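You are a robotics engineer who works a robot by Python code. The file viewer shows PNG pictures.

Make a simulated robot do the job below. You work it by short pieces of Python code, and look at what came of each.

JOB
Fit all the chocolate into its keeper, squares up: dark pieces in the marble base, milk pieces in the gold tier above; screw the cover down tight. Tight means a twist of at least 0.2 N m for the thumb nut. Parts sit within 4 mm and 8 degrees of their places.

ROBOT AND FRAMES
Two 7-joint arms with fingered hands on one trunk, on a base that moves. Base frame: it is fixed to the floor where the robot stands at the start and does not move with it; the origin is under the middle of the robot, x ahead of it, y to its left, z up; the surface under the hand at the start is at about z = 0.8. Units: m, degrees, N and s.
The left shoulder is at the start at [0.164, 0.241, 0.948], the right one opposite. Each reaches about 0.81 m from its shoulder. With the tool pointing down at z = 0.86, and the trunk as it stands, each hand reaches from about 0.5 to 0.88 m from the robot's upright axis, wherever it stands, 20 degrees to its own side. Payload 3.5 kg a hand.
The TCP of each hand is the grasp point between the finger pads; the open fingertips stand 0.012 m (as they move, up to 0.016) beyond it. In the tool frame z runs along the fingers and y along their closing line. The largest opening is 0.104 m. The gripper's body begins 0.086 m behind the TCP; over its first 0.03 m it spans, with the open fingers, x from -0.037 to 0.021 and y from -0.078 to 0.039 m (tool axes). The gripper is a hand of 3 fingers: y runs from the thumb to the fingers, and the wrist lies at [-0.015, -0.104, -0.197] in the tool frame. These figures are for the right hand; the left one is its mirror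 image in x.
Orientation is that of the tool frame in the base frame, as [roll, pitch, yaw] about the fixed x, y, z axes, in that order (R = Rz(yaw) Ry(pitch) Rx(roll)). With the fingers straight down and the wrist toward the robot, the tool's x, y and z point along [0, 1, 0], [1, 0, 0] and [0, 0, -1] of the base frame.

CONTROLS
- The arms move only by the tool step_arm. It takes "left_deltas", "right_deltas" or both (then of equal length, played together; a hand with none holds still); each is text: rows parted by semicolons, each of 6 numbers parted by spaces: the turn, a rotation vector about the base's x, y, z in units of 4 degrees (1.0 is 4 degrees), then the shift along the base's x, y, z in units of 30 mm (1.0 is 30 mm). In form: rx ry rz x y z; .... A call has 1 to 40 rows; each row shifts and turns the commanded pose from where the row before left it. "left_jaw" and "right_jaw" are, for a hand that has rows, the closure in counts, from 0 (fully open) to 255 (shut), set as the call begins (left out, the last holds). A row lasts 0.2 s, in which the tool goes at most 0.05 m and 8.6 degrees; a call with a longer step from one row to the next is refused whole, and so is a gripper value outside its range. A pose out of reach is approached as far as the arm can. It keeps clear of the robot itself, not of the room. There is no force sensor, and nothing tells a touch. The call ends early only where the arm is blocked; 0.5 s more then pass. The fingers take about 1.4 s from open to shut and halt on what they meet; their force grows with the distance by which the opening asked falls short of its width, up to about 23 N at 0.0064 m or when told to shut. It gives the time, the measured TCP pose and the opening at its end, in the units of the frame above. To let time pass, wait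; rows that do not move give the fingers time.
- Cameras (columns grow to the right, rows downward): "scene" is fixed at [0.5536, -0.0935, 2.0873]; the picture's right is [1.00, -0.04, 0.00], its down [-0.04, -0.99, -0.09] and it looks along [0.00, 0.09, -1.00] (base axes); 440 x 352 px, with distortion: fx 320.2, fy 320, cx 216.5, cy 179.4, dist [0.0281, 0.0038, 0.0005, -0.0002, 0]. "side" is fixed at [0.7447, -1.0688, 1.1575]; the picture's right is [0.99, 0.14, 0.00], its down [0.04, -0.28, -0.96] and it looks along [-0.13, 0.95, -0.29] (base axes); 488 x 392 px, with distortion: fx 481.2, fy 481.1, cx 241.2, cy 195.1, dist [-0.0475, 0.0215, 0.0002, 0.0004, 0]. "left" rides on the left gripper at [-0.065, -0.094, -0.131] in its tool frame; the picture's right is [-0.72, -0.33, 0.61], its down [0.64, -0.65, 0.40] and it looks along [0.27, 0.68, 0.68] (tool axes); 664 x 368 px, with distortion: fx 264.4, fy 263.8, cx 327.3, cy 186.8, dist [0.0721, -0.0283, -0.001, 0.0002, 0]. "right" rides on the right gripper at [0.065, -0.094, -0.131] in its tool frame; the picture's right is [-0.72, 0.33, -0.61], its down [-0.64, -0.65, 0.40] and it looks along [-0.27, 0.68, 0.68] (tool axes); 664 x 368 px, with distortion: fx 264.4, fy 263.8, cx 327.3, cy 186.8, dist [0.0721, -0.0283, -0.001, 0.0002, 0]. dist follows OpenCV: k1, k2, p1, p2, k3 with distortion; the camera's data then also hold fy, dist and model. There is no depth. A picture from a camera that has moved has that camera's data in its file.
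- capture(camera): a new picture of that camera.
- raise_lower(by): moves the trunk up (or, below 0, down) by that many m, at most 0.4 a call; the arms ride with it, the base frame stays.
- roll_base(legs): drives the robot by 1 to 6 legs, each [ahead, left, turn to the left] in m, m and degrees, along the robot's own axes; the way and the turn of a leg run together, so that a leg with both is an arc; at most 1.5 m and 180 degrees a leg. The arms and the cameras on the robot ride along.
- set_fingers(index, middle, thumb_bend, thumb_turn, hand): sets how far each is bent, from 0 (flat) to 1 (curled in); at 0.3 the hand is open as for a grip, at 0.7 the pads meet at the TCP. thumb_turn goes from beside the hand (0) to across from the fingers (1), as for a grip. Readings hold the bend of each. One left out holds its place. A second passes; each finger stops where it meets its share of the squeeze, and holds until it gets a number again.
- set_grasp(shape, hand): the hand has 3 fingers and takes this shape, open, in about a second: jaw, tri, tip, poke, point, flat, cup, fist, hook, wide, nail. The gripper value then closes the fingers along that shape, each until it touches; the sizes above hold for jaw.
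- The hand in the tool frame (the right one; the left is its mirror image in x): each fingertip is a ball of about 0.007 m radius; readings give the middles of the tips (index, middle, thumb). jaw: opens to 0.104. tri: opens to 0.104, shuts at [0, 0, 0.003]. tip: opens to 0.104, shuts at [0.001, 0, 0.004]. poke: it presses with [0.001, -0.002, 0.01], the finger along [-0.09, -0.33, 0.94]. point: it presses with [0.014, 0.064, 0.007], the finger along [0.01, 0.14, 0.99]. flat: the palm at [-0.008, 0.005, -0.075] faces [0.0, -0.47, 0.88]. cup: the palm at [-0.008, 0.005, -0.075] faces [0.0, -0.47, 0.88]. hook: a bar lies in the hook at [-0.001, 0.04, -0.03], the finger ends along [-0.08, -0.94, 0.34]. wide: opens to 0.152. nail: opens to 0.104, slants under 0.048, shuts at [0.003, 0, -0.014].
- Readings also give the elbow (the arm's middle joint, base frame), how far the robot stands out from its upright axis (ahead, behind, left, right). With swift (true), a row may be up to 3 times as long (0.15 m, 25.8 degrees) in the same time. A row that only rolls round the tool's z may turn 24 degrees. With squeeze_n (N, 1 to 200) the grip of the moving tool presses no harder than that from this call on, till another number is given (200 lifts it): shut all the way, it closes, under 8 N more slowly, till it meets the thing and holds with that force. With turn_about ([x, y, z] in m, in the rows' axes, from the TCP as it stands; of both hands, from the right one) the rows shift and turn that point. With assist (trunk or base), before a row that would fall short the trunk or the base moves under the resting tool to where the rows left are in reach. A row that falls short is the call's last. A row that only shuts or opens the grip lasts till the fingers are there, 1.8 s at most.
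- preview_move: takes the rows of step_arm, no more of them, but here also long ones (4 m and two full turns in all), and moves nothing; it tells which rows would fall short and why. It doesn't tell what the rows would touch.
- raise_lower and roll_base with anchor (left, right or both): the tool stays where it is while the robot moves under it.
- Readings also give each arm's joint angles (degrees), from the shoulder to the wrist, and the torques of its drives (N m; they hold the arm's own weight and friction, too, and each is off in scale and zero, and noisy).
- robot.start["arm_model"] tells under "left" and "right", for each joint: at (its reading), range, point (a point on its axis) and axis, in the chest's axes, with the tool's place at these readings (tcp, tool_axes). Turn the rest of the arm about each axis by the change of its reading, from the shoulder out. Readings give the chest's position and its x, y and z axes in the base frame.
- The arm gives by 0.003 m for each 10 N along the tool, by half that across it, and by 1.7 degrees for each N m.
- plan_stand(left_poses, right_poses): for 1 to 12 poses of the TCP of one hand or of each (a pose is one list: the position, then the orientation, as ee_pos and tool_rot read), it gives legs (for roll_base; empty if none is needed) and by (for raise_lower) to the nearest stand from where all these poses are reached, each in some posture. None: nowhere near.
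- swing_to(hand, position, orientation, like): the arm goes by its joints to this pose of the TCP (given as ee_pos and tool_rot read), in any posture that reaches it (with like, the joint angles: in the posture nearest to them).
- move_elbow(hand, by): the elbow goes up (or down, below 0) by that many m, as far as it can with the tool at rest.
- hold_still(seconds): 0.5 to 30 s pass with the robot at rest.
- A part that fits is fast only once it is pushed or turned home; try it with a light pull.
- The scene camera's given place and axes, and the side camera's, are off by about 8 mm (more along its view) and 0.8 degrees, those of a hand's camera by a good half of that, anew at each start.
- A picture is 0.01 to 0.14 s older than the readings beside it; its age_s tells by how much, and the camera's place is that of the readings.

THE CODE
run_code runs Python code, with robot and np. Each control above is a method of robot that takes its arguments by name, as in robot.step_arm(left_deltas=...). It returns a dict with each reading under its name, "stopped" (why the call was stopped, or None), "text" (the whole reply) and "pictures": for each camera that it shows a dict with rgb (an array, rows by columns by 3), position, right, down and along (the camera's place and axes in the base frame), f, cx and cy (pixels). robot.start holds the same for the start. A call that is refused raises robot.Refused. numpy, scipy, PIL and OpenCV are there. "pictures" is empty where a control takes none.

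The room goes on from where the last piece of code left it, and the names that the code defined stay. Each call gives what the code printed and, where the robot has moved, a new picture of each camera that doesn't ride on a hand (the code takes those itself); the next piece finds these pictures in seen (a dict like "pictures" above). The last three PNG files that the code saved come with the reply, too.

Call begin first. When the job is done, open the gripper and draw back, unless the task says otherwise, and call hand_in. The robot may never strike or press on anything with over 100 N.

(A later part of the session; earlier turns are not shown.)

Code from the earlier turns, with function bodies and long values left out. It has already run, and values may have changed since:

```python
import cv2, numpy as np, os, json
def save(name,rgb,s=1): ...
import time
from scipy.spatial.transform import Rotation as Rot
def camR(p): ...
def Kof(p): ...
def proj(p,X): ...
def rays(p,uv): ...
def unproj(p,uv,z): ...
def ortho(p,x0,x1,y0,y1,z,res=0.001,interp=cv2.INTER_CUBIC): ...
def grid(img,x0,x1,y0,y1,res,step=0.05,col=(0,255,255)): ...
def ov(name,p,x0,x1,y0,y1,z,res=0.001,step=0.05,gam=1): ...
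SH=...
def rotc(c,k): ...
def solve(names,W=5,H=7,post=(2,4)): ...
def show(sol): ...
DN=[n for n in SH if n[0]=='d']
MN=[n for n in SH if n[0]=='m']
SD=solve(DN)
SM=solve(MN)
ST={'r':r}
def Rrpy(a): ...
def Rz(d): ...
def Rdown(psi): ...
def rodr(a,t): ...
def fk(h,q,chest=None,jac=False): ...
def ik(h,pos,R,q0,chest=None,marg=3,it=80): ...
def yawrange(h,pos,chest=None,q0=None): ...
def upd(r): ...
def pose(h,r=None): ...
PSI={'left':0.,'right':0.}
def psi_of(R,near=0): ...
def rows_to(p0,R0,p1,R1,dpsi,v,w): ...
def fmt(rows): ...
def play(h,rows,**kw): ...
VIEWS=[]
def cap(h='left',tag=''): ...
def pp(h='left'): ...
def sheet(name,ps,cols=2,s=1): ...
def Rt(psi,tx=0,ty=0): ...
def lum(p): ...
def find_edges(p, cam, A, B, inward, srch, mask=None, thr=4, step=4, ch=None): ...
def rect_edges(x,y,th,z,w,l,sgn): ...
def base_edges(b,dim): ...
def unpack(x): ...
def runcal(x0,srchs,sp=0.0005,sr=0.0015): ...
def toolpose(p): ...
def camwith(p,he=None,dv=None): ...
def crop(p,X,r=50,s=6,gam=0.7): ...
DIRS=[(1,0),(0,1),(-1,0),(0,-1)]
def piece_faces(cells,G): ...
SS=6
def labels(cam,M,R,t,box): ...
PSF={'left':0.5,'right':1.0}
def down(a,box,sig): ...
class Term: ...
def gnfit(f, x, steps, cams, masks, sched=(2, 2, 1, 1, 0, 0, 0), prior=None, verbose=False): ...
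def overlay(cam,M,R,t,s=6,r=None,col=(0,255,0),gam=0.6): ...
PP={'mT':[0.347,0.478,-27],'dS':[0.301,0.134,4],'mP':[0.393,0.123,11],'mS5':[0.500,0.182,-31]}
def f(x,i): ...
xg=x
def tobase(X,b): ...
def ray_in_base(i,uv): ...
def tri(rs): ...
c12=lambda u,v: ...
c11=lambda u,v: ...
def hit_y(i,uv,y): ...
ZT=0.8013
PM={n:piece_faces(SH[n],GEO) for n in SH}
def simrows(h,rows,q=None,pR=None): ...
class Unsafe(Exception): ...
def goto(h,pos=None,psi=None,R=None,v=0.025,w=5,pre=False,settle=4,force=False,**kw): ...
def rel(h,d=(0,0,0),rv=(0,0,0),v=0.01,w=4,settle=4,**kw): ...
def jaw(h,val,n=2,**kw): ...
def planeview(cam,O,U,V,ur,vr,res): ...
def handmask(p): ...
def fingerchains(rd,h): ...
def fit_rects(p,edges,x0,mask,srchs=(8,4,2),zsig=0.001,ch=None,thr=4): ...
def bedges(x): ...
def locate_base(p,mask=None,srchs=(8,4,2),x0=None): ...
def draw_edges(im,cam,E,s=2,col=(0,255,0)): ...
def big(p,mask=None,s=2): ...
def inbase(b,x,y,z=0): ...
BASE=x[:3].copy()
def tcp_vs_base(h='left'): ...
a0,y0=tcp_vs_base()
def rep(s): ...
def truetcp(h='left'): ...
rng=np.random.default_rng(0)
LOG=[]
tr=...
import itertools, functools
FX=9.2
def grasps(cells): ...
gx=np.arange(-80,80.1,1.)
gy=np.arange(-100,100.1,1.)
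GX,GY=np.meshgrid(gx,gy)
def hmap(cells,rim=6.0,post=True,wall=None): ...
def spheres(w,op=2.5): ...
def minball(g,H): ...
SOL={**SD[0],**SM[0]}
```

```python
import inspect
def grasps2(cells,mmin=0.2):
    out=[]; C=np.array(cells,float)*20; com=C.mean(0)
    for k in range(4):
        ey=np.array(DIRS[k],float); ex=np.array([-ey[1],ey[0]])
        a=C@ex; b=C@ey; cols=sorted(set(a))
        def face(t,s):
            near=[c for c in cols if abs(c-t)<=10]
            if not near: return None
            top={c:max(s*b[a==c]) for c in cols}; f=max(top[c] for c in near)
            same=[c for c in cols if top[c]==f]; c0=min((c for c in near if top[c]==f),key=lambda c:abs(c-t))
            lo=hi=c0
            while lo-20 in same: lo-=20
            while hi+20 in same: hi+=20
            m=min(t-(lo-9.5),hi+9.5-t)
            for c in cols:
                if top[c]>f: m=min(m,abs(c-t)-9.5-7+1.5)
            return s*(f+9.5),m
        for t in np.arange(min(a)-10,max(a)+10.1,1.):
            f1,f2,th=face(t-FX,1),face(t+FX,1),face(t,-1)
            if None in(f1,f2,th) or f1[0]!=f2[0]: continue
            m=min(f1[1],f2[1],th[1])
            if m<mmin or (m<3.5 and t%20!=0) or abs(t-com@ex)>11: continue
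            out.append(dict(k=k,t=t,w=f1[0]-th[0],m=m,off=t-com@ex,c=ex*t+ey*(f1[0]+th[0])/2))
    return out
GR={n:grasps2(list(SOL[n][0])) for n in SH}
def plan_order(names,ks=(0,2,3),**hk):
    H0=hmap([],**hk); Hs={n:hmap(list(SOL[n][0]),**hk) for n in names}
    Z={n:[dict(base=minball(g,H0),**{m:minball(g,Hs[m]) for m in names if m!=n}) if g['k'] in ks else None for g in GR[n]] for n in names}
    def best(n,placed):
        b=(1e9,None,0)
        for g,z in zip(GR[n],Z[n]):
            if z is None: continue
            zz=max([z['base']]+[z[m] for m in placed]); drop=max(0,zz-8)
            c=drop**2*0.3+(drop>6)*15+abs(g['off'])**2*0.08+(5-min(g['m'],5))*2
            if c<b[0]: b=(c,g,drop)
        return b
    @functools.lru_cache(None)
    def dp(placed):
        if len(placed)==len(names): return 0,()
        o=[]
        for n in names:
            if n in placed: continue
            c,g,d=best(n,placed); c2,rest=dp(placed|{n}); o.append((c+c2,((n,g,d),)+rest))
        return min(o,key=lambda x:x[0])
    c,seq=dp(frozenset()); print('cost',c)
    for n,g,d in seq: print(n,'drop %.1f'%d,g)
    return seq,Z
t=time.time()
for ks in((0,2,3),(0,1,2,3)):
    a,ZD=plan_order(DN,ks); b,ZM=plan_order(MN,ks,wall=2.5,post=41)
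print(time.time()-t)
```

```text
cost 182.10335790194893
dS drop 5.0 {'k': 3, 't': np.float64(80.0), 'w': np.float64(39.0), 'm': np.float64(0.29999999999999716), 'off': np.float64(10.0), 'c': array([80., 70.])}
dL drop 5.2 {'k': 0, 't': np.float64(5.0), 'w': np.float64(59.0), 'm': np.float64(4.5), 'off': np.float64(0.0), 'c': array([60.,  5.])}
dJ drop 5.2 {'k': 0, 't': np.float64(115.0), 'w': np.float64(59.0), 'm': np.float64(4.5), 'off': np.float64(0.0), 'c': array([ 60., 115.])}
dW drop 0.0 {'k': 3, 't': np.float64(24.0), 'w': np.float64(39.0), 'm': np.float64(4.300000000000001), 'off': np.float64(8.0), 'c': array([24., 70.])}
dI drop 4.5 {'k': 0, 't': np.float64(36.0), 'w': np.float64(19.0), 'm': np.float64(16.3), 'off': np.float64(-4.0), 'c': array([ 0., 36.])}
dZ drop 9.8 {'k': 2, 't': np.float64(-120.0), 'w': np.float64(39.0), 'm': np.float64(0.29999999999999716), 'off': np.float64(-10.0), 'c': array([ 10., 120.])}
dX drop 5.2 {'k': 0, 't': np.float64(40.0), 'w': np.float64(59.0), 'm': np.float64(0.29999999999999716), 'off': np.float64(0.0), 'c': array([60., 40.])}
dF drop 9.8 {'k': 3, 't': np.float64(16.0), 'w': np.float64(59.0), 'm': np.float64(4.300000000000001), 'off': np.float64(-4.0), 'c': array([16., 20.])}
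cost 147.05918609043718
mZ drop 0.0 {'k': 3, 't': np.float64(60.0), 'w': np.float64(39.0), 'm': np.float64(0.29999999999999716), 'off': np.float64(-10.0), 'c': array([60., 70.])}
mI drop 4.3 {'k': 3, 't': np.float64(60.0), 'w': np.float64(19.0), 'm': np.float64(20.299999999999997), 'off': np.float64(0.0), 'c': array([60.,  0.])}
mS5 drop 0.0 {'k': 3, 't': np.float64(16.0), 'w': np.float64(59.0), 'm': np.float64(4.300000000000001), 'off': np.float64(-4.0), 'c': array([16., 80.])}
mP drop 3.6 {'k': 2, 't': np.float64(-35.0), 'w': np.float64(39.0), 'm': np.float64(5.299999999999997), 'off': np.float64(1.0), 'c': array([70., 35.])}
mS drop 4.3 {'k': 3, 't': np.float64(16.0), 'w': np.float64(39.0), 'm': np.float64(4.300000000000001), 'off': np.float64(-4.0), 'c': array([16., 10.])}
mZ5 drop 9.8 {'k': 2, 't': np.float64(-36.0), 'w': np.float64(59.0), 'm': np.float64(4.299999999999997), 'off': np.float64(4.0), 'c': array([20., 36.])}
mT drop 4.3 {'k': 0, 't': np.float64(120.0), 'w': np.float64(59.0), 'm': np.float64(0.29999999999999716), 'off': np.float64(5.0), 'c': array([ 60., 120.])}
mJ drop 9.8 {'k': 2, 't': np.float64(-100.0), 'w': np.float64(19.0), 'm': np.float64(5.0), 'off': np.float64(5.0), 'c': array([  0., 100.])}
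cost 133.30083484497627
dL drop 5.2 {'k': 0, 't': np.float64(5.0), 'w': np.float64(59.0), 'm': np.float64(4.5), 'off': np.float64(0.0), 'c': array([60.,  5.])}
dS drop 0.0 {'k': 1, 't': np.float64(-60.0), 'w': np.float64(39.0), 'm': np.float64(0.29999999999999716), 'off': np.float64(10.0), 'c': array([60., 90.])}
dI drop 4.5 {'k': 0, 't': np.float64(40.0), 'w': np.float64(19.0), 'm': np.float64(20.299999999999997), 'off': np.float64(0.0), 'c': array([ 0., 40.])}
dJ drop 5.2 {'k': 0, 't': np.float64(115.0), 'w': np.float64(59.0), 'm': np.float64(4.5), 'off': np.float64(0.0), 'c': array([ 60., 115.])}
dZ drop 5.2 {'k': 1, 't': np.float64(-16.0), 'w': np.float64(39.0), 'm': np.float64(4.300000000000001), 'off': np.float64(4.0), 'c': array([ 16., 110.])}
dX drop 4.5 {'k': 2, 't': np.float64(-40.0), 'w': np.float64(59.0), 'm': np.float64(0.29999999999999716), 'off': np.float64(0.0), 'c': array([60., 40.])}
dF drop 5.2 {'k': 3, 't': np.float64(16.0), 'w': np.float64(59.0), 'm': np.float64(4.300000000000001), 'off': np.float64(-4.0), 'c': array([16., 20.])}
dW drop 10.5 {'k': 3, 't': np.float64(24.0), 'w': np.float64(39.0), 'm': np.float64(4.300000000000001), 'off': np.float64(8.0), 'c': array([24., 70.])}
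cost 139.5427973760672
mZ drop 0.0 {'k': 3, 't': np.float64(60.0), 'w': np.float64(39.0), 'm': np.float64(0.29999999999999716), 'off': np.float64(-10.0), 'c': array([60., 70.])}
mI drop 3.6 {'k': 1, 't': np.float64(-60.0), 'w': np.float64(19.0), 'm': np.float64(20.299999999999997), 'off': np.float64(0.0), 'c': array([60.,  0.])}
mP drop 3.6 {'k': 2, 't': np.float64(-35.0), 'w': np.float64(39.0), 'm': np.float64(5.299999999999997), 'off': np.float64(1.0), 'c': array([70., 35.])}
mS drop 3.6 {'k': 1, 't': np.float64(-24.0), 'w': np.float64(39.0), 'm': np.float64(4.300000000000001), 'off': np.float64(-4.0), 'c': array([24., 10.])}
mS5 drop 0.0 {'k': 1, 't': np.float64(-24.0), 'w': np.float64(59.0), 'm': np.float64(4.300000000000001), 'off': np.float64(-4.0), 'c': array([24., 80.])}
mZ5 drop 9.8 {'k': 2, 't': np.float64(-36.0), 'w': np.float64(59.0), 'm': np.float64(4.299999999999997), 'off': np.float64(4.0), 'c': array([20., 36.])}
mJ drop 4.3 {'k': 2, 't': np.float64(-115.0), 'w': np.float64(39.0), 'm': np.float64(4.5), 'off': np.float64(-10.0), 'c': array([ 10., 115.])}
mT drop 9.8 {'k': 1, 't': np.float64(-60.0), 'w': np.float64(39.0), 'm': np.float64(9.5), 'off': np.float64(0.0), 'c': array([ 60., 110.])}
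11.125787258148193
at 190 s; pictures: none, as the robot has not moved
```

```python
def fit_table(p,n,x0,z=None,zs=0.0007,sched=(3,2,2,1,1,0,0,0),mask=None):
    cam=camwith(p); z=ZT if z is None else z
    x,e=gnfit(lambda x,i:(PM[n],Rz(x[2]),np.array([x[0],x[1],x[3]])),list(x0[:3])+[z],[1.5e-4,1.5e-4,0.3,2e-4],[cam],[handmask(p) if mask is None else mask],sched=sched,prior=[0.02,0.02,30,zs])
    return x,e
def ovl_table(p,n,x): return overlay(camwith(p),PM[n],Rz(x[2]),np.array([x[0],x[1],x[3]]))
def jawfor(w): return int(np.clip(round(255*(1-w/0.104)),0,255))
PG={n:grasps2(SH[n]) for n in SH}
def grip_world(pp_,g):
    c=np.array([pp_[0],pp_[1],0])+Rz(pp_[2])@np.r_[g['c']/1000,0]; return c,pp_[2]+90*g['k']
def nearpsi(a,ref=-80): return ref+(a-ref+180)%360-180
print([(g['k'],g['t'],g['w'],g['m'],g['off']) for g in PG['dS']])
PP['dS']=list(xg[10:13]); print(PP['dS'])
g=[g for g in PG['dS'] if g['k']==3 and g['m']>4][0]
c,psi=grip_world(PP['dS'],g); psi=nearpsi(psi); print(c,psi,g)
goto('left',(0.335,0.33,0.92),-110)
goto('left',(c[0],c[1],0.92),psi,left_jaw=jawfor(0.062))
goto('left',(c[0],c[1],0.845),psi,v=0.015); pp()
p=cap(); x,e=fit_table(p,'dS',PP['dS']); print(x,e)
save('l.png',big(p,handmask(p))); save('a.png',ovl_table(p,'dS',x))
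```

```text
[(0, np.float64(20.0), np.float64(39.0), np.float64(0.3000000000000007), np.float64(10.0)), (1, np.float64(-26.0), np.float64(39.0), np.float64(3.5), np.float64(-6.0)), (1, np.float64(-25.0), np.float64(39.0), np.float64(4.5), np.float64(-5.0)), (1, np.float64(-24.0), np.float64(39.0), np.float64(4.300000000000001), np.float64(-4.0)), (1, np.float64(-20.0), np.float64(39.0), np.float64(0.3000000000000007), np.float64(0.0)), (2, np.float64(0.0), np.float64(39.0), np.float64(0.3000000000000007), np.float64(10.0)), (3, np.float64(14.0), np.float64(39.0), np.float64(3.5), np.float64(-6.0)), (3, np.float64(15.0), np.float64(39.0), np.float64(4.5), np.float64(-5.0)), (3, np.float64(16.0), np.float64(39.0), np.float64(4.300000000000001), np.float64(-4.0)), (3, np.float64(20.0), np.float64(39.0), np.float64(0.3000000000000007), np.float64(0.0))]
[np.float64(0.29264942703938673), np.float64(0.13783236090730766), np.float64(-6.695321384218732)]
[0.3087 0.146  0.    ] -96.69532138421869 {'k': 3, 't': np.float64(15.0), 'w': np.float64(39.0), 'm': np.float64(4.5), 'off': np.float64(-5.0), 'c': array([15., 10.])}
196.7 [0.3083, 0.1474, 0.8445] [-179.6, -0.1, -6.6] [70.1, 60.3, -94.9, 125.7, 84.5, -44.4, -38.9] 0.0623
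[ 0.2927  0.1385 -6.8018  0.8011] 10.027960777282715
at 197 s; pictures: scene, side, l.png, a.png
```

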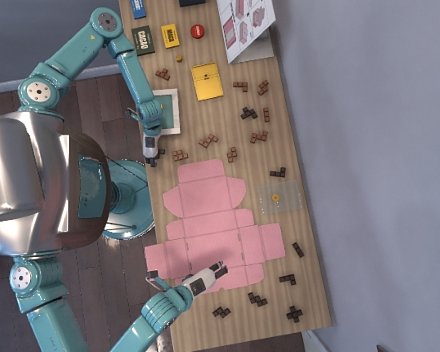

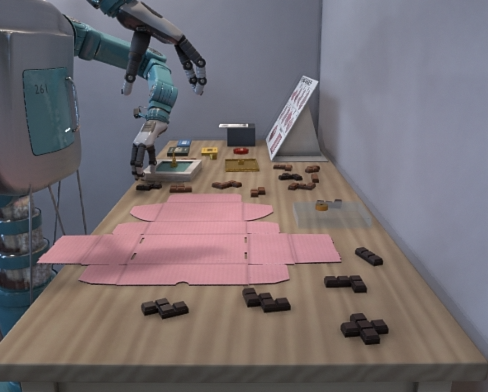

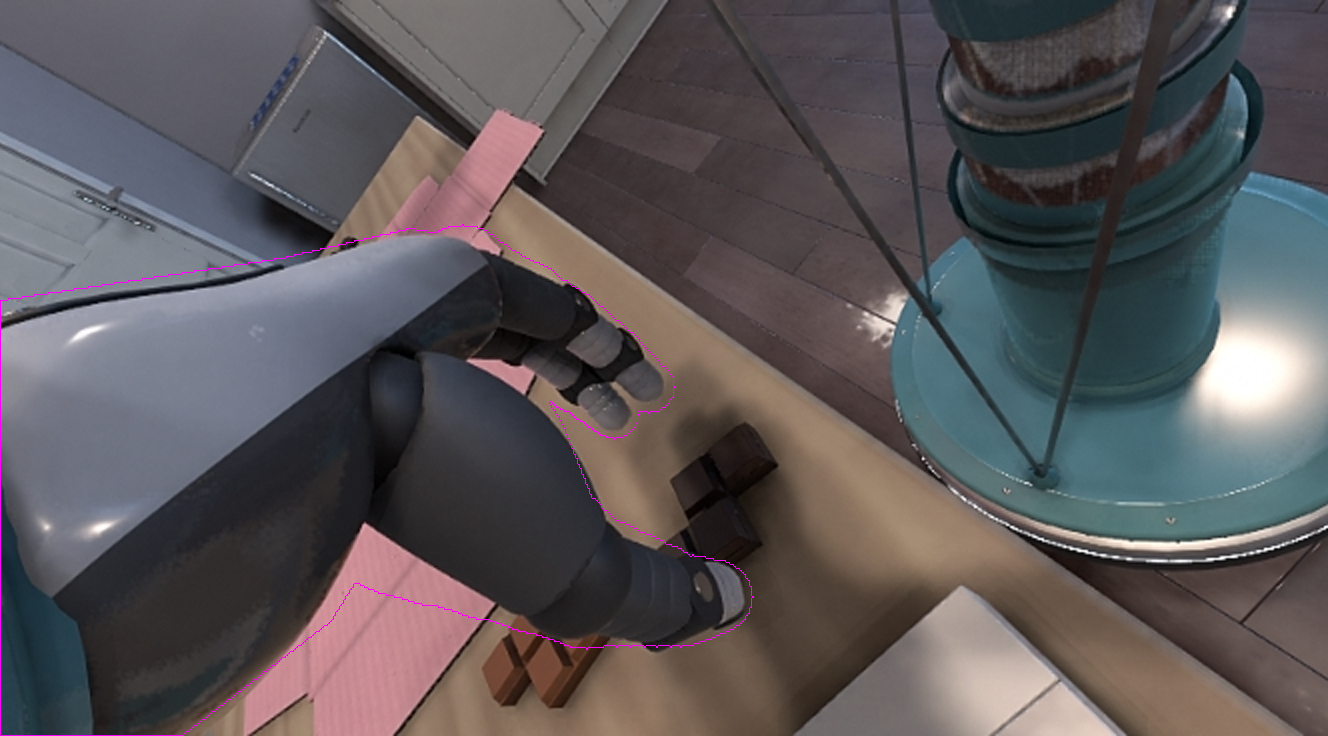

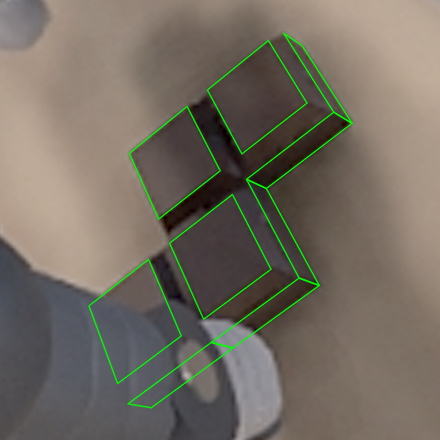

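```python
PP['dS']=list(x[:3])
def piece_in_tool(p,x):
    c=camwith(p); return c['TR'].T@Rz(x[2]), c['TR'].T@(np.array([x[0],x[1],x[3]])-c['TP'])
c,psi=grip_world(PP['dS'],g); psi=nearpsi(psi)
goto('left',(c[0],c[1],0.822),psi,v=0.01,left_jaw=jawfor(0.05),settle=6); pp()
for k in range(12):
    p=cap(); x,e=fit_table(p,'dS',PP['dS'],sched=(1,0,0,0),zs=0.002); cm=camwith(p)
    print(k,'TPz %.4f'%cm['TP'][2],'vision height %.4f'%(cm['TP'][2]-x[3]),x[:3],np.array(ST['r']['left_fingertips'])[:,2],ST['r']['left_tool_rot'],ST['r']['left_joint torques'])
    if k<11: rel('left',(0,0,-0.0012))
rel('left',(0,0,0.006))
save('l.png',big(p))
```

```text
198.6 [0.3114, 0.1436, 0.8219] [179.9, -0.2, -6.7] [67.4, 58.6, -95.6, 122.4, 83.6, -41.9, -41.2] 0.0493
0 TPz 0.8217 vision height 0.0214 [ 0.2935  0.137  -6.8861] [0.0043 0.0038 0.0024] [179.9, -0.2, -6.7] [9.25, 3.24, 6.22, 2.12, 0.41, 0.4, 0.11]
1 TPz 0.8215 vision height 0.0206 [ 0.2931  0.1376 -6.8862] [0.0043 0.0038 0.0024] [179.9, -0.2, -6.7] [9.3, 2.88, 5.84, 2.22, 0.4, 0.44, 0.11]
2 TPz 0.8187 vision height 0.0183 [ 0.2931  0.1372 -6.8594] [0.0043 0.0038 0.0024] [179.9, -0.2, -6.7] [9.29, 3.31, 5.94, 2.08, 0.42, 0.44, 0.07]
3 TPz 0.8182 vision height 0.0172 [ 0.293   0.1368 -6.8818] [0.0043 0.0038 0.0024] [179.9, -0.2, -6.7] [9.46, 2.62, 5.88, 2.15, 0.39, 0.38, 0.06]
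4 TPz 0.8168 vision height 0.0157 [ 0.2929  0.1367 -6.9558] [0.0043 0.0038 0.0024] [179.9, -0.2, -6.7] [9.33, 2.63, 5.79, 2.47, 0.38, 0.39, 0.11]
5 TPz 0.8156 vision height 0.0143 [ 0.2928  0.1369 -6.9742] [0.0043 0.0038 0.0024] [179.9, -0.1, -6.7] [9.46, 2.59, 5.89, 2.37, 0.39, 0.39, 0.13]
6 TPz 0.8131 vision height 0.0132 [ 0.2931  0.1377 -7.0233] [0.0043 0.0038 0.0024] [179.9, -0.2, -6.7] [9.53, 2.91, 6.1, 2.53, 0.42, 0.45, 0.13]
7 TPz 0.8139 vision height 0.0125 [ 0.2932  0.1368 -7.1751] [0.0043 0.0038 0.0024] [179.9, -0.2, -6.7] [9.58, 3.11, 5.77, 2.29, 0.38, 0.39, 0.11]
8 TPz 0.8117 vision height 0.0111 [ 0.2927  0.1371 -7.1337] [0.0043 0.0038 0.0024] [179.9, -0.1, -6.7] [8.74, 2.91, 5.24, 1.87, 0.22, 0.3, 0.08]
9 TPz 0.8117 vision height 0.0109 [ 0.2926  0.1373 -7.0157] [0.0043 0.0038 0.0024] [179.9, -0.1, -6.7] [8.13, 3.14, 4.47, 1.54, 0.0, 0.21, 0.06]
10 TPz 0.8116 vision height 0.0108 [ 0.2926  0.1373 -7.0123] [0.0043 0.0038 0.0024] [179.8, -0.1, -6.6] [7.48, 3.18, 3.93, 0.94, -0.34, 0.02, -0.03]
11 TPz 0.8116 vision height 0.0108 [ 0.2931  0.1364 -6.9141] [0.0043 0.0038 0.0024] [179.8, 0.0, -6.6] [8.36, 2.62, 4.43, 0.62, -0.44, 0.33, -0.04]
at 212 s; pictures: scene, side, l.png
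```

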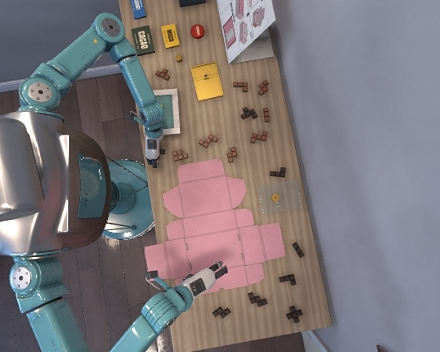

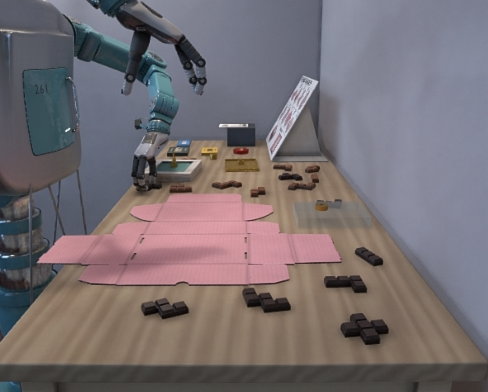

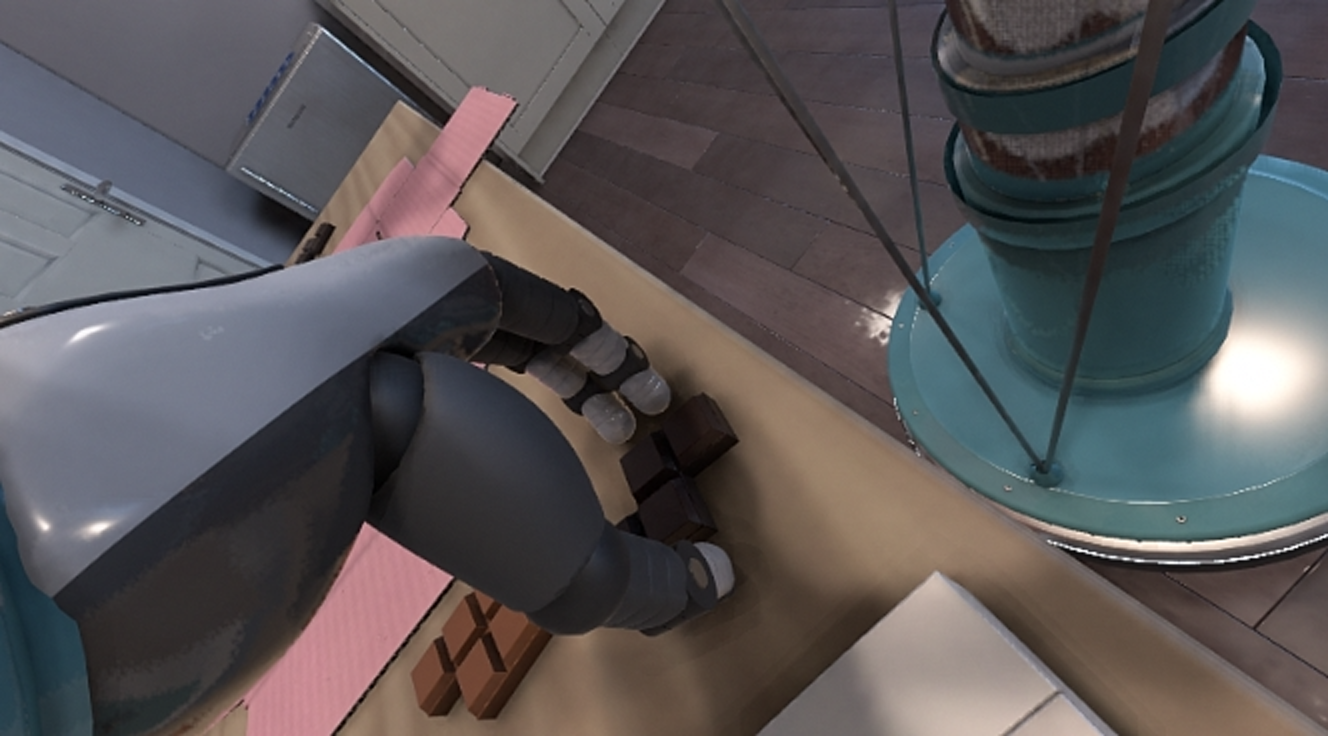

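```python
ZT=0.8008
def servo_grip(n,g,hgt,tol=0.0006,it=5,z=None,mask=None):
    for k in range(it):
        p=cap(); x,e=fit_table(p,n,PP[n],z=z,sched=(2,1,1,0,0,0) if k==0 else (1,0,0,0),zs=0.001); cm=camwith(p); PP[n]=list(x[:3])
        c,psi=grip_world(x,g); c[2]=x[3]+hgt; d=c-cm['TP']
        rv=np.degrees(Rot.from_matrix(Rdown(psi)@cm['TR'].T).as_rotvec())
        if np.abs(d).max()<tol and np.abs(rv).max()<0.4: break
        if np.linalg.norm(d)>0.012: raise Unsafe('servo %s'%d)
        rel('left',d,rv,settle=4)
    print('servo',k,(d*1000).round(1),rv.round(1),round(e,1)); return p,x
def fit_held(p,n,R0,t0,sched=(1,1,0,0,0,0),rs=3,ts=0.003,mask=None):
    cam=camwith(p); TR,TP=cam['TR'],cam['TP']; cen=np.r_[np.mean(SH[n],0)*0.02,0.005]
    def inh(x):
        R=Rot.from_rotvec(np.radians(x[3:])).as_matrix()@R0; return R,t0+R0@cen+x[:3]-R@cen
    def f(x,i):
        R,t=inh(x); return PM[n],TR@R,TP+TR@t
    x,e=gnfit(f,np.zeros(6),[1.5e-4]*3+[0.5,0.5,0.3],[cam],[handmask(p) if mask is None else mask],sched=sched,prior=[ts]*3+[rs]*3)
    return inh(x)+(e,x)
def ovl_held(p,n,R,t):
    cam=camwith(p); return overlay(cam,PM[n],cam['TR']@R,cam['TP']+cam['TR']@t)
p,x=servo_grip('dS',g,0.0165); R0,t0=piece_in_tool(p,x); ims=[ovl_table(p,'dS',x)]
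def chk(s):
    p=cap(); R,t,e,d=fit_held(p,'dS',R0,t0); print(s,(d[:3]*1000).round(2),d[3:].round(2),round(e,1),ST['r']['left_width'],ST['r']['left_fingertips'],ST['r']['clock']); ims.append(ovl_held(p,'dS',R,t))
chk('open')
jaw('left',255,8,squeeze_n=5); chk('shut')
rel('left',(0,0,0.004),v=0.002); chk('lift')
for k in range(2): upd(robot.hold_still(seconds=15)); chk('hold')
sheet('a.png',ims,3)
```

```text
servo 2 [-0.6  0.3 -0.2] [ 0.  -0.4  0.3] 9.7
open [-0.08 -0.1  -0.17] [ 0.46  0.36 -0.15] 9.6 0.0502 [[-0.0083, 0.0321, 0.0043], [0.0099, 0.0318, 0.0038], [0.0004, -0.0326, 0.0024]] 214.1
shut [0.39 0.37 0.33] [-1.06  1.16  2.15] 10.0 0.0324 [[-0.0092, 0.0211, 0.0051], [0.0088, 0.0225, 0.0034], [0.0001, -0.025, 0.003]] 216.5
lift [-0.83  2.67  3.31] [ 2.18 15.37  1.15] 11.6 0.0234 [[-0.0089, 0.0159, 0.0026], [0.009, 0.0197, 0.004], [-0.0014, -0.0185, 0.0023]] 217.8
hold [0.36 5.32 5.89] [ 3.06 17.9  -1.14] 12.1 0.0235 [[-0.0096, 0.0177, 0.0028], [0.009, 0.0197, 0.004], [-0.0014, -0.0185, 0.0023]] 232.8
hold [0.38 5.49 6.35] [ 0.34 16.18  0.97] 12.1 0.0235 [[-0.0096, 0.0177, 0.0028], [0.009, 0.0197, 0.004], [-0.0014, -0.0185, 0.0023]] 247.8
at 248 s; pictures: scene, side, a.png
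```

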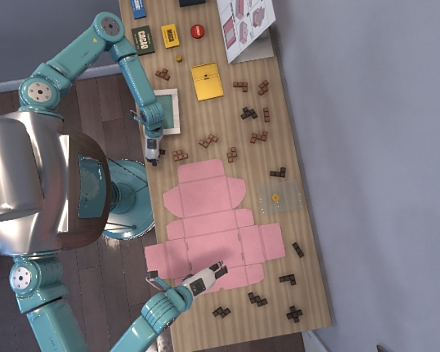

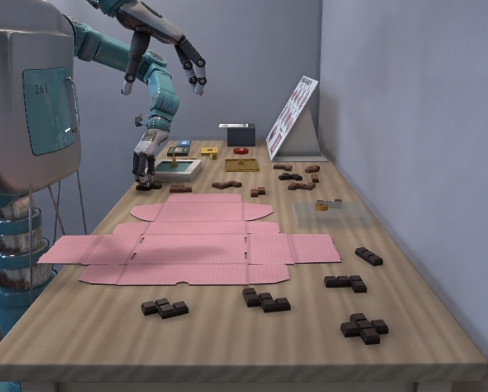

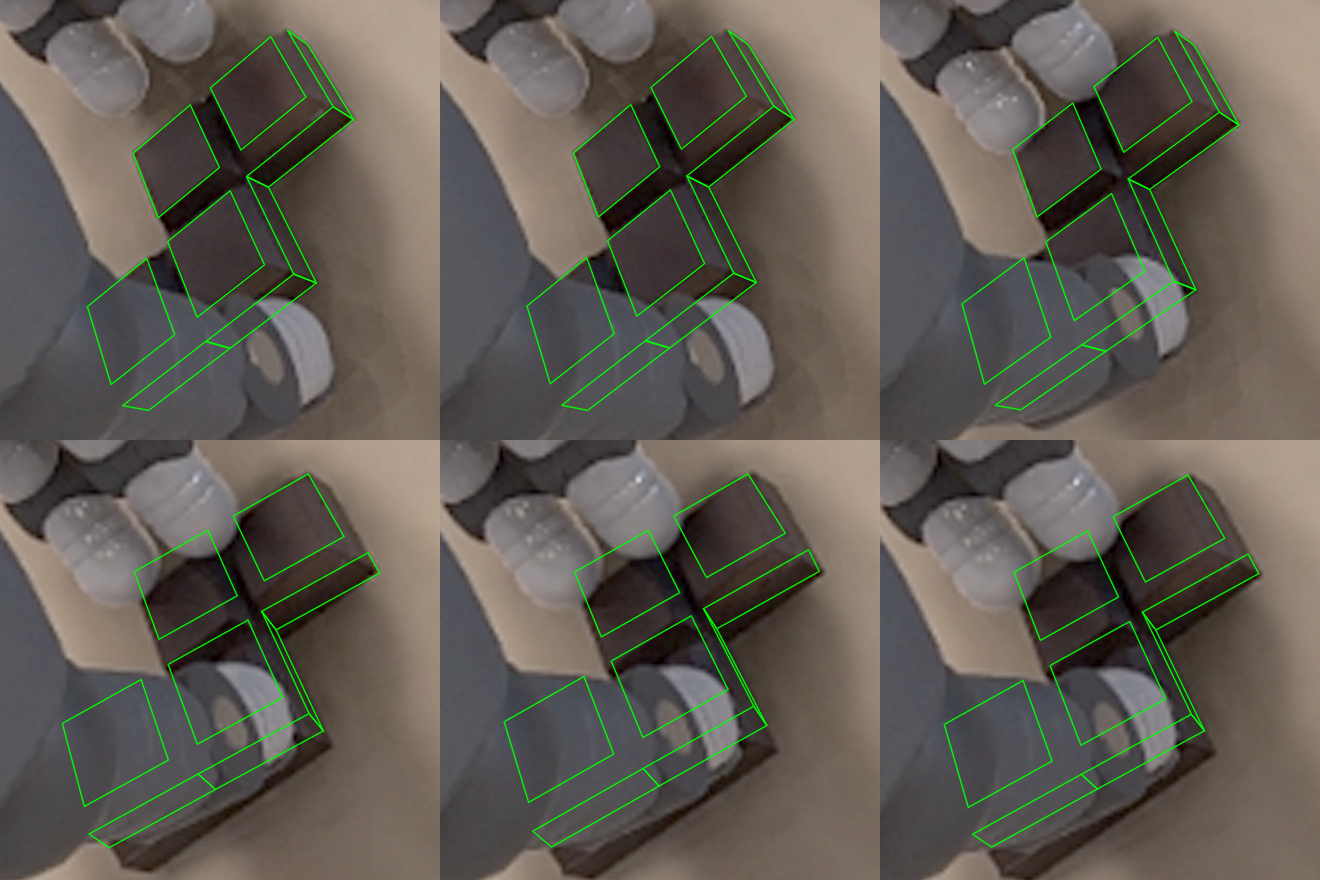

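```python
jaw('left',jawfor(0.05),4)
p,x=servo_grip('dS',g,0.0118,tol=0.0005); R0,t0=piece_in_tool(p,x); ims=[ovl_table(p,'dS',x)]
chk('open')
jaw('left',255,10,squeeze_n=5); chk('shut')
rel('left',(0,0,0.004),v=0.002); chk('lift')
for k in range(2): upd(robot.hold_still(seconds=15)); chk('hold')
sheet('a.png',ims,3)
```

```text
servo 4 [-0.7  0.1  0.6] [ 0.2  0.2 -0.1] 10.3
open [0.07 0.19 0.33] [-1.53  0.79  0.07] 10.0 0.051 [[-0.0092, 0.032, 0.0042], [0.0089, 0.0324, 0.0041], [-0.0001, -0.0335, 0.0028]] 255.1
shut [ 0.3  -0.72  0.45] [-1.37  0.28  0.33] 10.1 0.0355 [[-0.0092, 0.0231, 0.0044], [0.0084, 0.0229, 0.0043], [-0.0003, -0.0268, 0.0023]] 258.1
lift [ 0.19 -0.69  0.72] [-3.43  0.52 -0.02] 10.8 0.0351 [[-0.0092, 0.0231, 0.0044], [0.0084, 0.0229, 0.0043], [-0.0003, -0.0268, 0.0023]] 259.4
hold [ 0.55 -0.09  1.42] [-2.45  0.09  0.12] 10.7 0.0351 [[-0.0092, 0.0231, 0.0044], [0.0084, 0.0229, 0.0043], [-0.0003, -0.0268, 0.0023]] 274.4
hold [ 0.31 -0.48  1.02] [-1.97 -0.42 -0.  ] 11.5 0.0351 [[-0.0092, 0.0231, 0.0044], [0.0084, 0.0229, 0.0043], [-0.0003, -0.0268, 0.0023]] 289.4
at 289 s; pictures: scene, side, a.png
```

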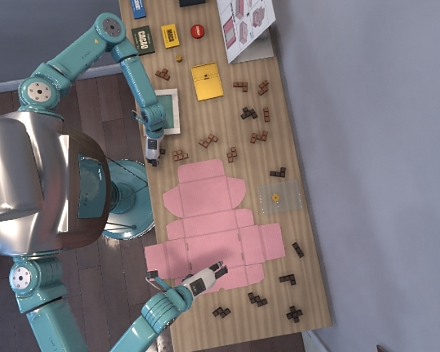

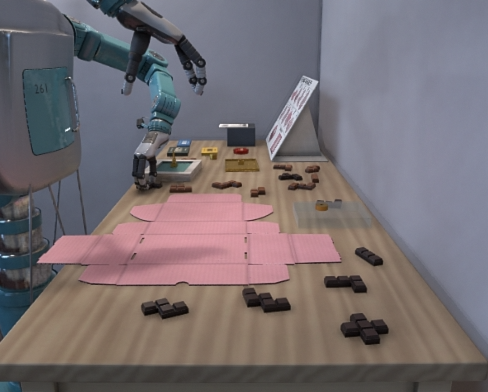

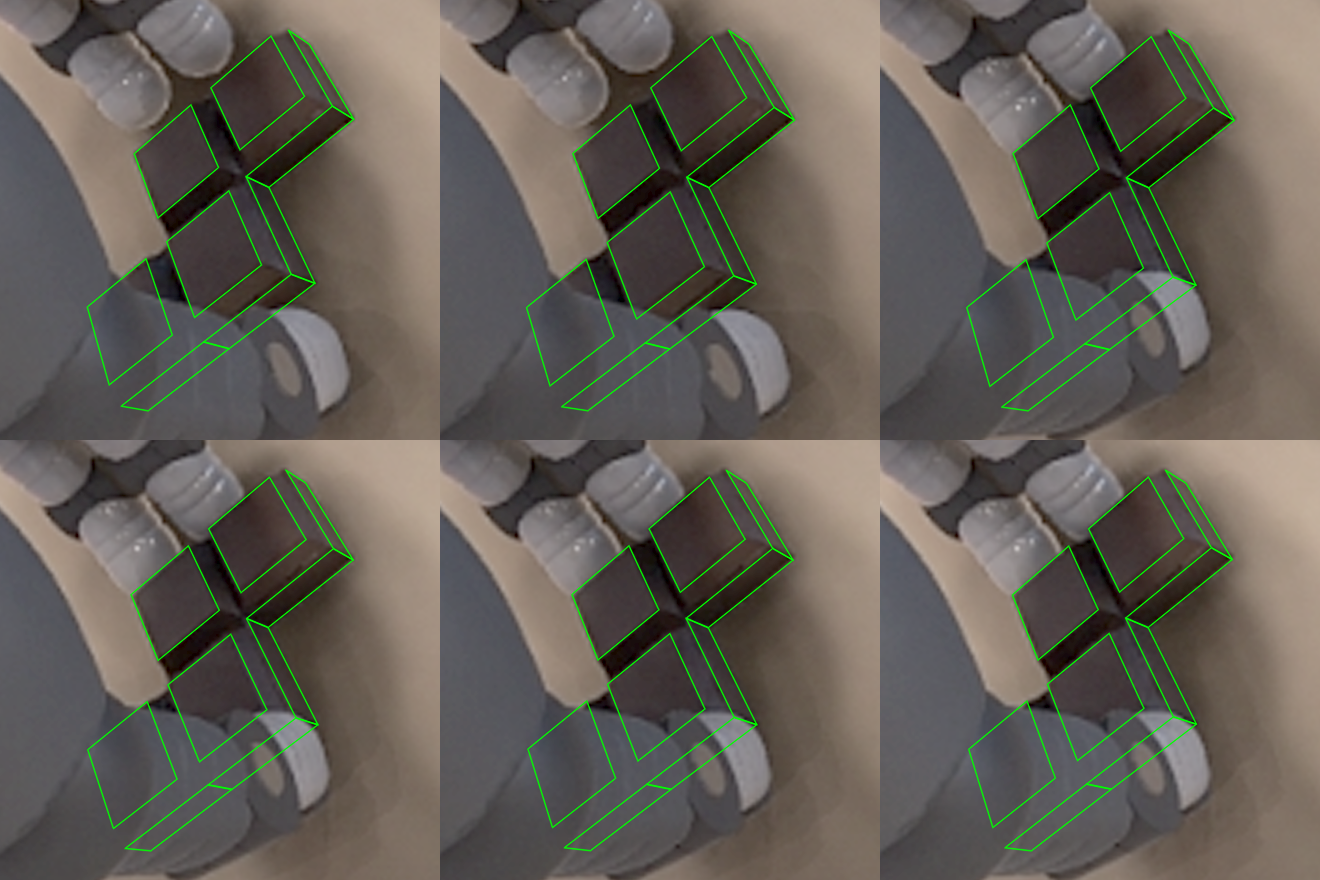

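```python
class Term:
    def __init__(s,cam,M,R,t,mask=None,marg=4,extra=0):
        s.cam=cam; uv=proj(cam,M['V']@R.T+t).reshape(-1,2); H,W=cam['rgb'].shape[:2]
        a=np.maximum(np.floor(uv.min(0))-marg-4,0).astype(int); b=np.minimum(np.ceil(uv.max(0))+marg+5,[W,H]).astype(int)
        s.ok=(b-a).min()>8 and uv.min()>-5000
        if not s.ok: return
        s.box=box=(a[0],a[1],b[0]-a[0],b[1]-a[1]); s.sig=np.hypot(PSF.get(cam.get('h'),0.7),extra)
        I=(cam['rgb'][a[1]:b[1],a[0]:b[0]].astype(np.float32)/255)**0.7*255
        s.I=cv2.GaussianBlur(I,(0,0),extra) if extra else I
        L=labels(cam,M,R,t,box); s.n=int(M['cl'].max())+2
        C=np.stack([down((L==k).astype(np.float32),box,s.sig) for k in range(s.n)],-1)
        fg=1-C[...,0]; sil=(fg>0.5).astype(np.uint8); reg=cv2.dilate(sil,cv2.getStructuringElement(cv2.MORPH_ELLIPSE,(2*marg+1,2*marg+1)))>0
        n0=reg.sum(); mk=np.ones_like(reg) if mask is None else mask[a[1]:b[1],a[0]:b[0]]==0
        reg&=mk; s.reg=reg; s.ok=reg.sum()>max(60,0.2*n0)
        if not s.ok: return
        # local colour fields: each class (and the background) gets a smooth field from radial basis functions
        yy,xx=np.mgrid[:box[3],:box[2]]; sp=10+3*extra
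        cy,cx=np.mgrid[0:box[3]+sp:sp,0:box[2]+sp:sp]; cy=cy.ravel(); cx=cx.ravel()
        hat=lambda d,sp: np.maximum(0,1-np.abs(d)/sp)
        Bb=hat(xx[reg][:,None]-cx,sp)*hat(yy[reg][:,None]-cy,sp); kb=(Bb*C[reg][:,:1]).sum(0)>0.3; Bb=Bb[:,kb]
        xr=(xx[reg]-box[2]/2)/40; yr=(yy[reg]-box[3]/2)/40; Cr=C[reg]
        use=[k for k in range(1,s.n) if Cr[:,k].sum()>0.5]; cols=[Bb*Cr[:,:1],Cr[:,:1]]; lam=[0.05]*Bb.shape[1]+[1e-3]; s.bas=[]
        for k in use:
            w=Cr[:,k]; mx,my=(w*xr).sum()/w.sum(),(w*yr).sum()/w.sum(); b_=np.c_[np.ones_like(xr),xr-mx,yr-my]
            s.bas.append((k,mx,my)); cols.append(b_*w[:,None]); lam+=[0.1,1.,1.]
        cols.append(1-Cr[:,:1]); lam.append(1e-3)
        s.A=A=np.hstack(cols); s.lam=np.diag(lam); y=s.I[reg]; w=np.ones(len(A))
        for _ in range(3):
            Aw=A*w[:,None]; co=np.linalg.solve(Aw.T@A+s.lam,Aw.T@y); r=A@co-y; w=1/(1+(r**2).mean(1)/36)
        s.w=w; s.r=r; nb=Bb.shape[1]; s.Bf=Bb@co[:nb]+co[nb]; s.F={}
        for j,(k,mx,my) in enumerate(s.bas):
            s.F[k]=np.c_[np.ones_like(xr),np.clip(xr-mx,-1.5,1.5),np.clip(yr-my,-1.5,1.5)]@co[nb+1+3*j:nb+4+3*j]+co[-1]
        s.F[0]=s.Bf; s.mu=co[-1]; s.Aw=A*w[:,None]; s.Hi=np.linalg.inv(s.Aw.T@A+s.lam)
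    def pred(s,M,R,t):
        L=labels(s.cam,M,R,t,s.box); h,w=s.box[3],s.box[2]
        if not hasattr(s,'pix'): s.pix=((np.arange(h*SS)//SS)[:,None]*w+(np.arange(w*SS)//SS)[None]).astype(np.int32)*s.n
        C=np.bincount((s.pix+L).ravel(),minlength=h*w*s.n).reshape(h,w,s.n).astype(np.float32)/SS**2
        C=cv2.GaussianBlur(C,(0,0),s.sig)[s.reg]
        return sum(C[:,k:k+1]*s.F.get(k,s.mu) for k in range(s.n))
    def orth(s,d): return d-s.A@(s.Hi@(s.Aw.T@d))
def gnfit(f,x,steps,cams,masks,sched=(2,2,1,1,0,0,0),prior=None,verbose=False,cov=False):
    x=np.array(x,float); steps=np.array(steps,float); xs=x.copy(); n=len(x); E=np.eye(n)
    for extra in sched:
        T=[Term(c,*f(x,i),mask=masks[i],marg=3+int(2*extra),extra=extra) for i,c in enumerate(cams)]
        ids=[i for i,t in enumerate(T) if t.ok]
        if not ids: return x,99
        k=1+extra; H=np.zeros((n,n)); g=np.zeros(n)
        for i in ids:
            t=T[i]; J=np.stack([t.orth((t.pred(*f(x+k*E[j]*steps,i))-t.pred(*f(x-k*E[j]*steps,i)))/(2*k)).ravel() for j in range(n)],1)
            w=np.repeat(t.w,3); H+=(J*w[:,None]).T@J; g+=(J*w[:,None]).T@t.r.ravel()
        S2=600.
        if prior is not None:
            Pw=np.diag((steps/np.array(prior))**2*S2); H=H+Pw; g=g+Pw@((x-xs)/steps)
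        d=-np.linalg.solve(H+1e-6*np.eye(n),g)*1.3; d*=min(1,(8*k)/max(np.abs(d).max(),1e-9))
        x=x+d*steps; e=float(np.sqrt(np.mean(np.concatenate([(T[i].r**2).ravel() for i in ids]))))
        if verbose: print(extra,x,e)
    ST['sd']=np.sqrt(np.diag(np.linalg.inv(H))*S2)*steps
    return x,e
t=time.time()
vs=VIEWS[-6:]
for p in vs:
    R,t_,e,d=fit_held(p,'dS',R0,t0,sched=(1,0,0,0,0,0)); print((d[:3]*1000).round(2),d[3:].round(2),round(e,1),(ST['sd']*[1e3,1e3,1e3,1,1,1]).round(2))
print(time.time()-t)
for p in VIEWS[-10:-4]:
    x,e=fit_table(p,'dS',PP['dS'],sched=(1,1,0,0,0,0),zs=0.003); print(x,e,ST['sd'])
```

```text
[-0.39 -0.6  -0.85] [ 1.56 -0.07 -0.53] 5.9 [0.11 0.16 0.21 0.57 0.35 0.25]
[-0.33 -0.54 -0.67] [ 1.19 -0.59 -0.23] 5.5 [0.13 0.21 0.27 0.54 0.43 0.31]
[ 0.07 -1.11 -0.09] [ 1.29 -0.48 -0.51] 5.4 [0.15 0.21 0.28 0.58 0.42 0.35]
[ 0.13 -0.85  0.61] [ 0.87 -1.94 -0.77] 5.3 [0.15 0.2  0.26 0.7  0.46 0.37]
[-0.09 -1.08  0.28] [ 0.59 -1.72 -1.04] 5.0 [0.14 0.2  0.25 0.76 0.41 0.31]
[-0.04 -1.    0.45] [ 0.87 -1.9  -1.09] 5.5 [0.14 0.2  0.26 0.57 0.44 0.37]
2.447186231613159
[ 0.293   0.1371 -9.3035  0.8002] 5.652350215866434 [0.0001 0.0002 0.1447 0.0003]
[ 0.2928  0.1384 -9.2376  0.8008] 5.806217464163854 [0.0001 0.0002 0.1471 0.0003]
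[ 0.2923  0.1372 -9.0493  0.8005] 5.545204263711391 [0.0001 0.0002 0.1783 0.0002]
[ 0.2922  0.1386 -9.2698  0.8013] 5.662747420566664 [0.0001 0.0002 0.1591 0.0003]
[ 0.2924  0.1377 -9.1667  0.8011] 5.885408576057336 [0.0001 0.0002 0.153  0.0002]
[ 0.2923  0.138  -9.2227  0.8014] 5.547056689694953 [0.0001 0.0002 0.1468 0.0002]
at 289 s; pictures: none, as the robot has not moved
```

```python
HELD={}
def measure_held(n,sched=(1,0,0,0,0),rs=2,ts=0.001,p=None):
    p=p or cap(); R,t,e,d=fit_held(p,n,*HELD[n],sched=sched,rs=rs,ts=ts); return p,R,t,e,d
def held_world(p,n,R,t):
    cm=camwith(p); cen=np.r_[np.mean(SH[n],0)*0.02,0]; Rw=cm['TR']@R; c=cm['TP']+cm['TR']@(t+R@cen)
    return c,np.degrees(np.arctan2(Rw[1,0]-Rw[0,1],Rw[0,0]+Rw[1,1])),Rw
def center(n,x): return np.array([x[0],x[1],x[3] if len(x)>3 else 0])+Rz(x[2])@np.r_[np.mean(SH[n],0)*0.02,0]
def origin(n,c,th): return (np.array([c[0],c[1],0])-Rz(th)@np.r_[np.mean(SH[n],0)*0.02,0])[:2]
HELD['dS']=(R,t_)
STG=(0.48,0.26)
rel('left',(0,0,0.08),v=0.015)
goto('left',(STG[0],0.20,0.90),-50); goto('left',(STG[0],STG[1],0.86),2); pp()
p,R,t_,e,d=measure_held('dS'); print(d,e); HELD['dS']=(R,t_)
def drop_test(n,h,w):
    c,th,Rw=held_world(*measure_held(n)[:1],n,*HELD[n])
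    rel('left',(0,0,ZT+h-c[2]),v=0.01,settle=6)
    p,R,t,e,d=measure_held(n); c,th,Rw=held_world(p,n,R,t); print('held',c,round(th,2),'tilt',np.degrees(Rw[2,:2]).round(1),d,e)
    ims=[ovl_held(p,n,R,t)]
    jaw('left',jawfor(w+0.005),6); p2=cap(); x,e=fit_table(p2,n,list(origin(n,c,th))+[th],sched=(1,1,0,0,0,0)); PP[n]=list(x[:3])
    print('shift mm',((center(n,x)-c)*1000).round(2),'deg',round(x[2]-th,2),'camshift',((camwith(p2)['TP']-camwith(p)['TP'])*1000).round(2),ST['r']['left_width'])
    return ims+[ovl_table(p2,n,x)]
ims=drop_test('dS',0.001,0.039); sheet('a.png',ims); save('l.png',big(VIEWS[-1]))
```

```text
297.5 [0.4771, 0.2609, 0.8594] [-179.8, 0.0, 91.9] [63.9, 61.4, -80.7, 119.5, 31.0, -64.9, 71.5] 0.0351
[ 0.0005 -0.0002 -0.0002 -1.2395  0.5095  1.0478] 6.397711853301594
held [0.4761 0.2654 0.8029] 92.12 tilt [-1.5 -0.2] [-0.0003 -0.0002 -0.0003 -0.1095  0.1736 -0.3514] 5.212470683124693
shift mm [-0.23  0.25 -2.03] deg 0.29 camshift [-0.    0.    0.05] 0.0435
at 302 s; pictures: scene, side, a.png, l.png
```

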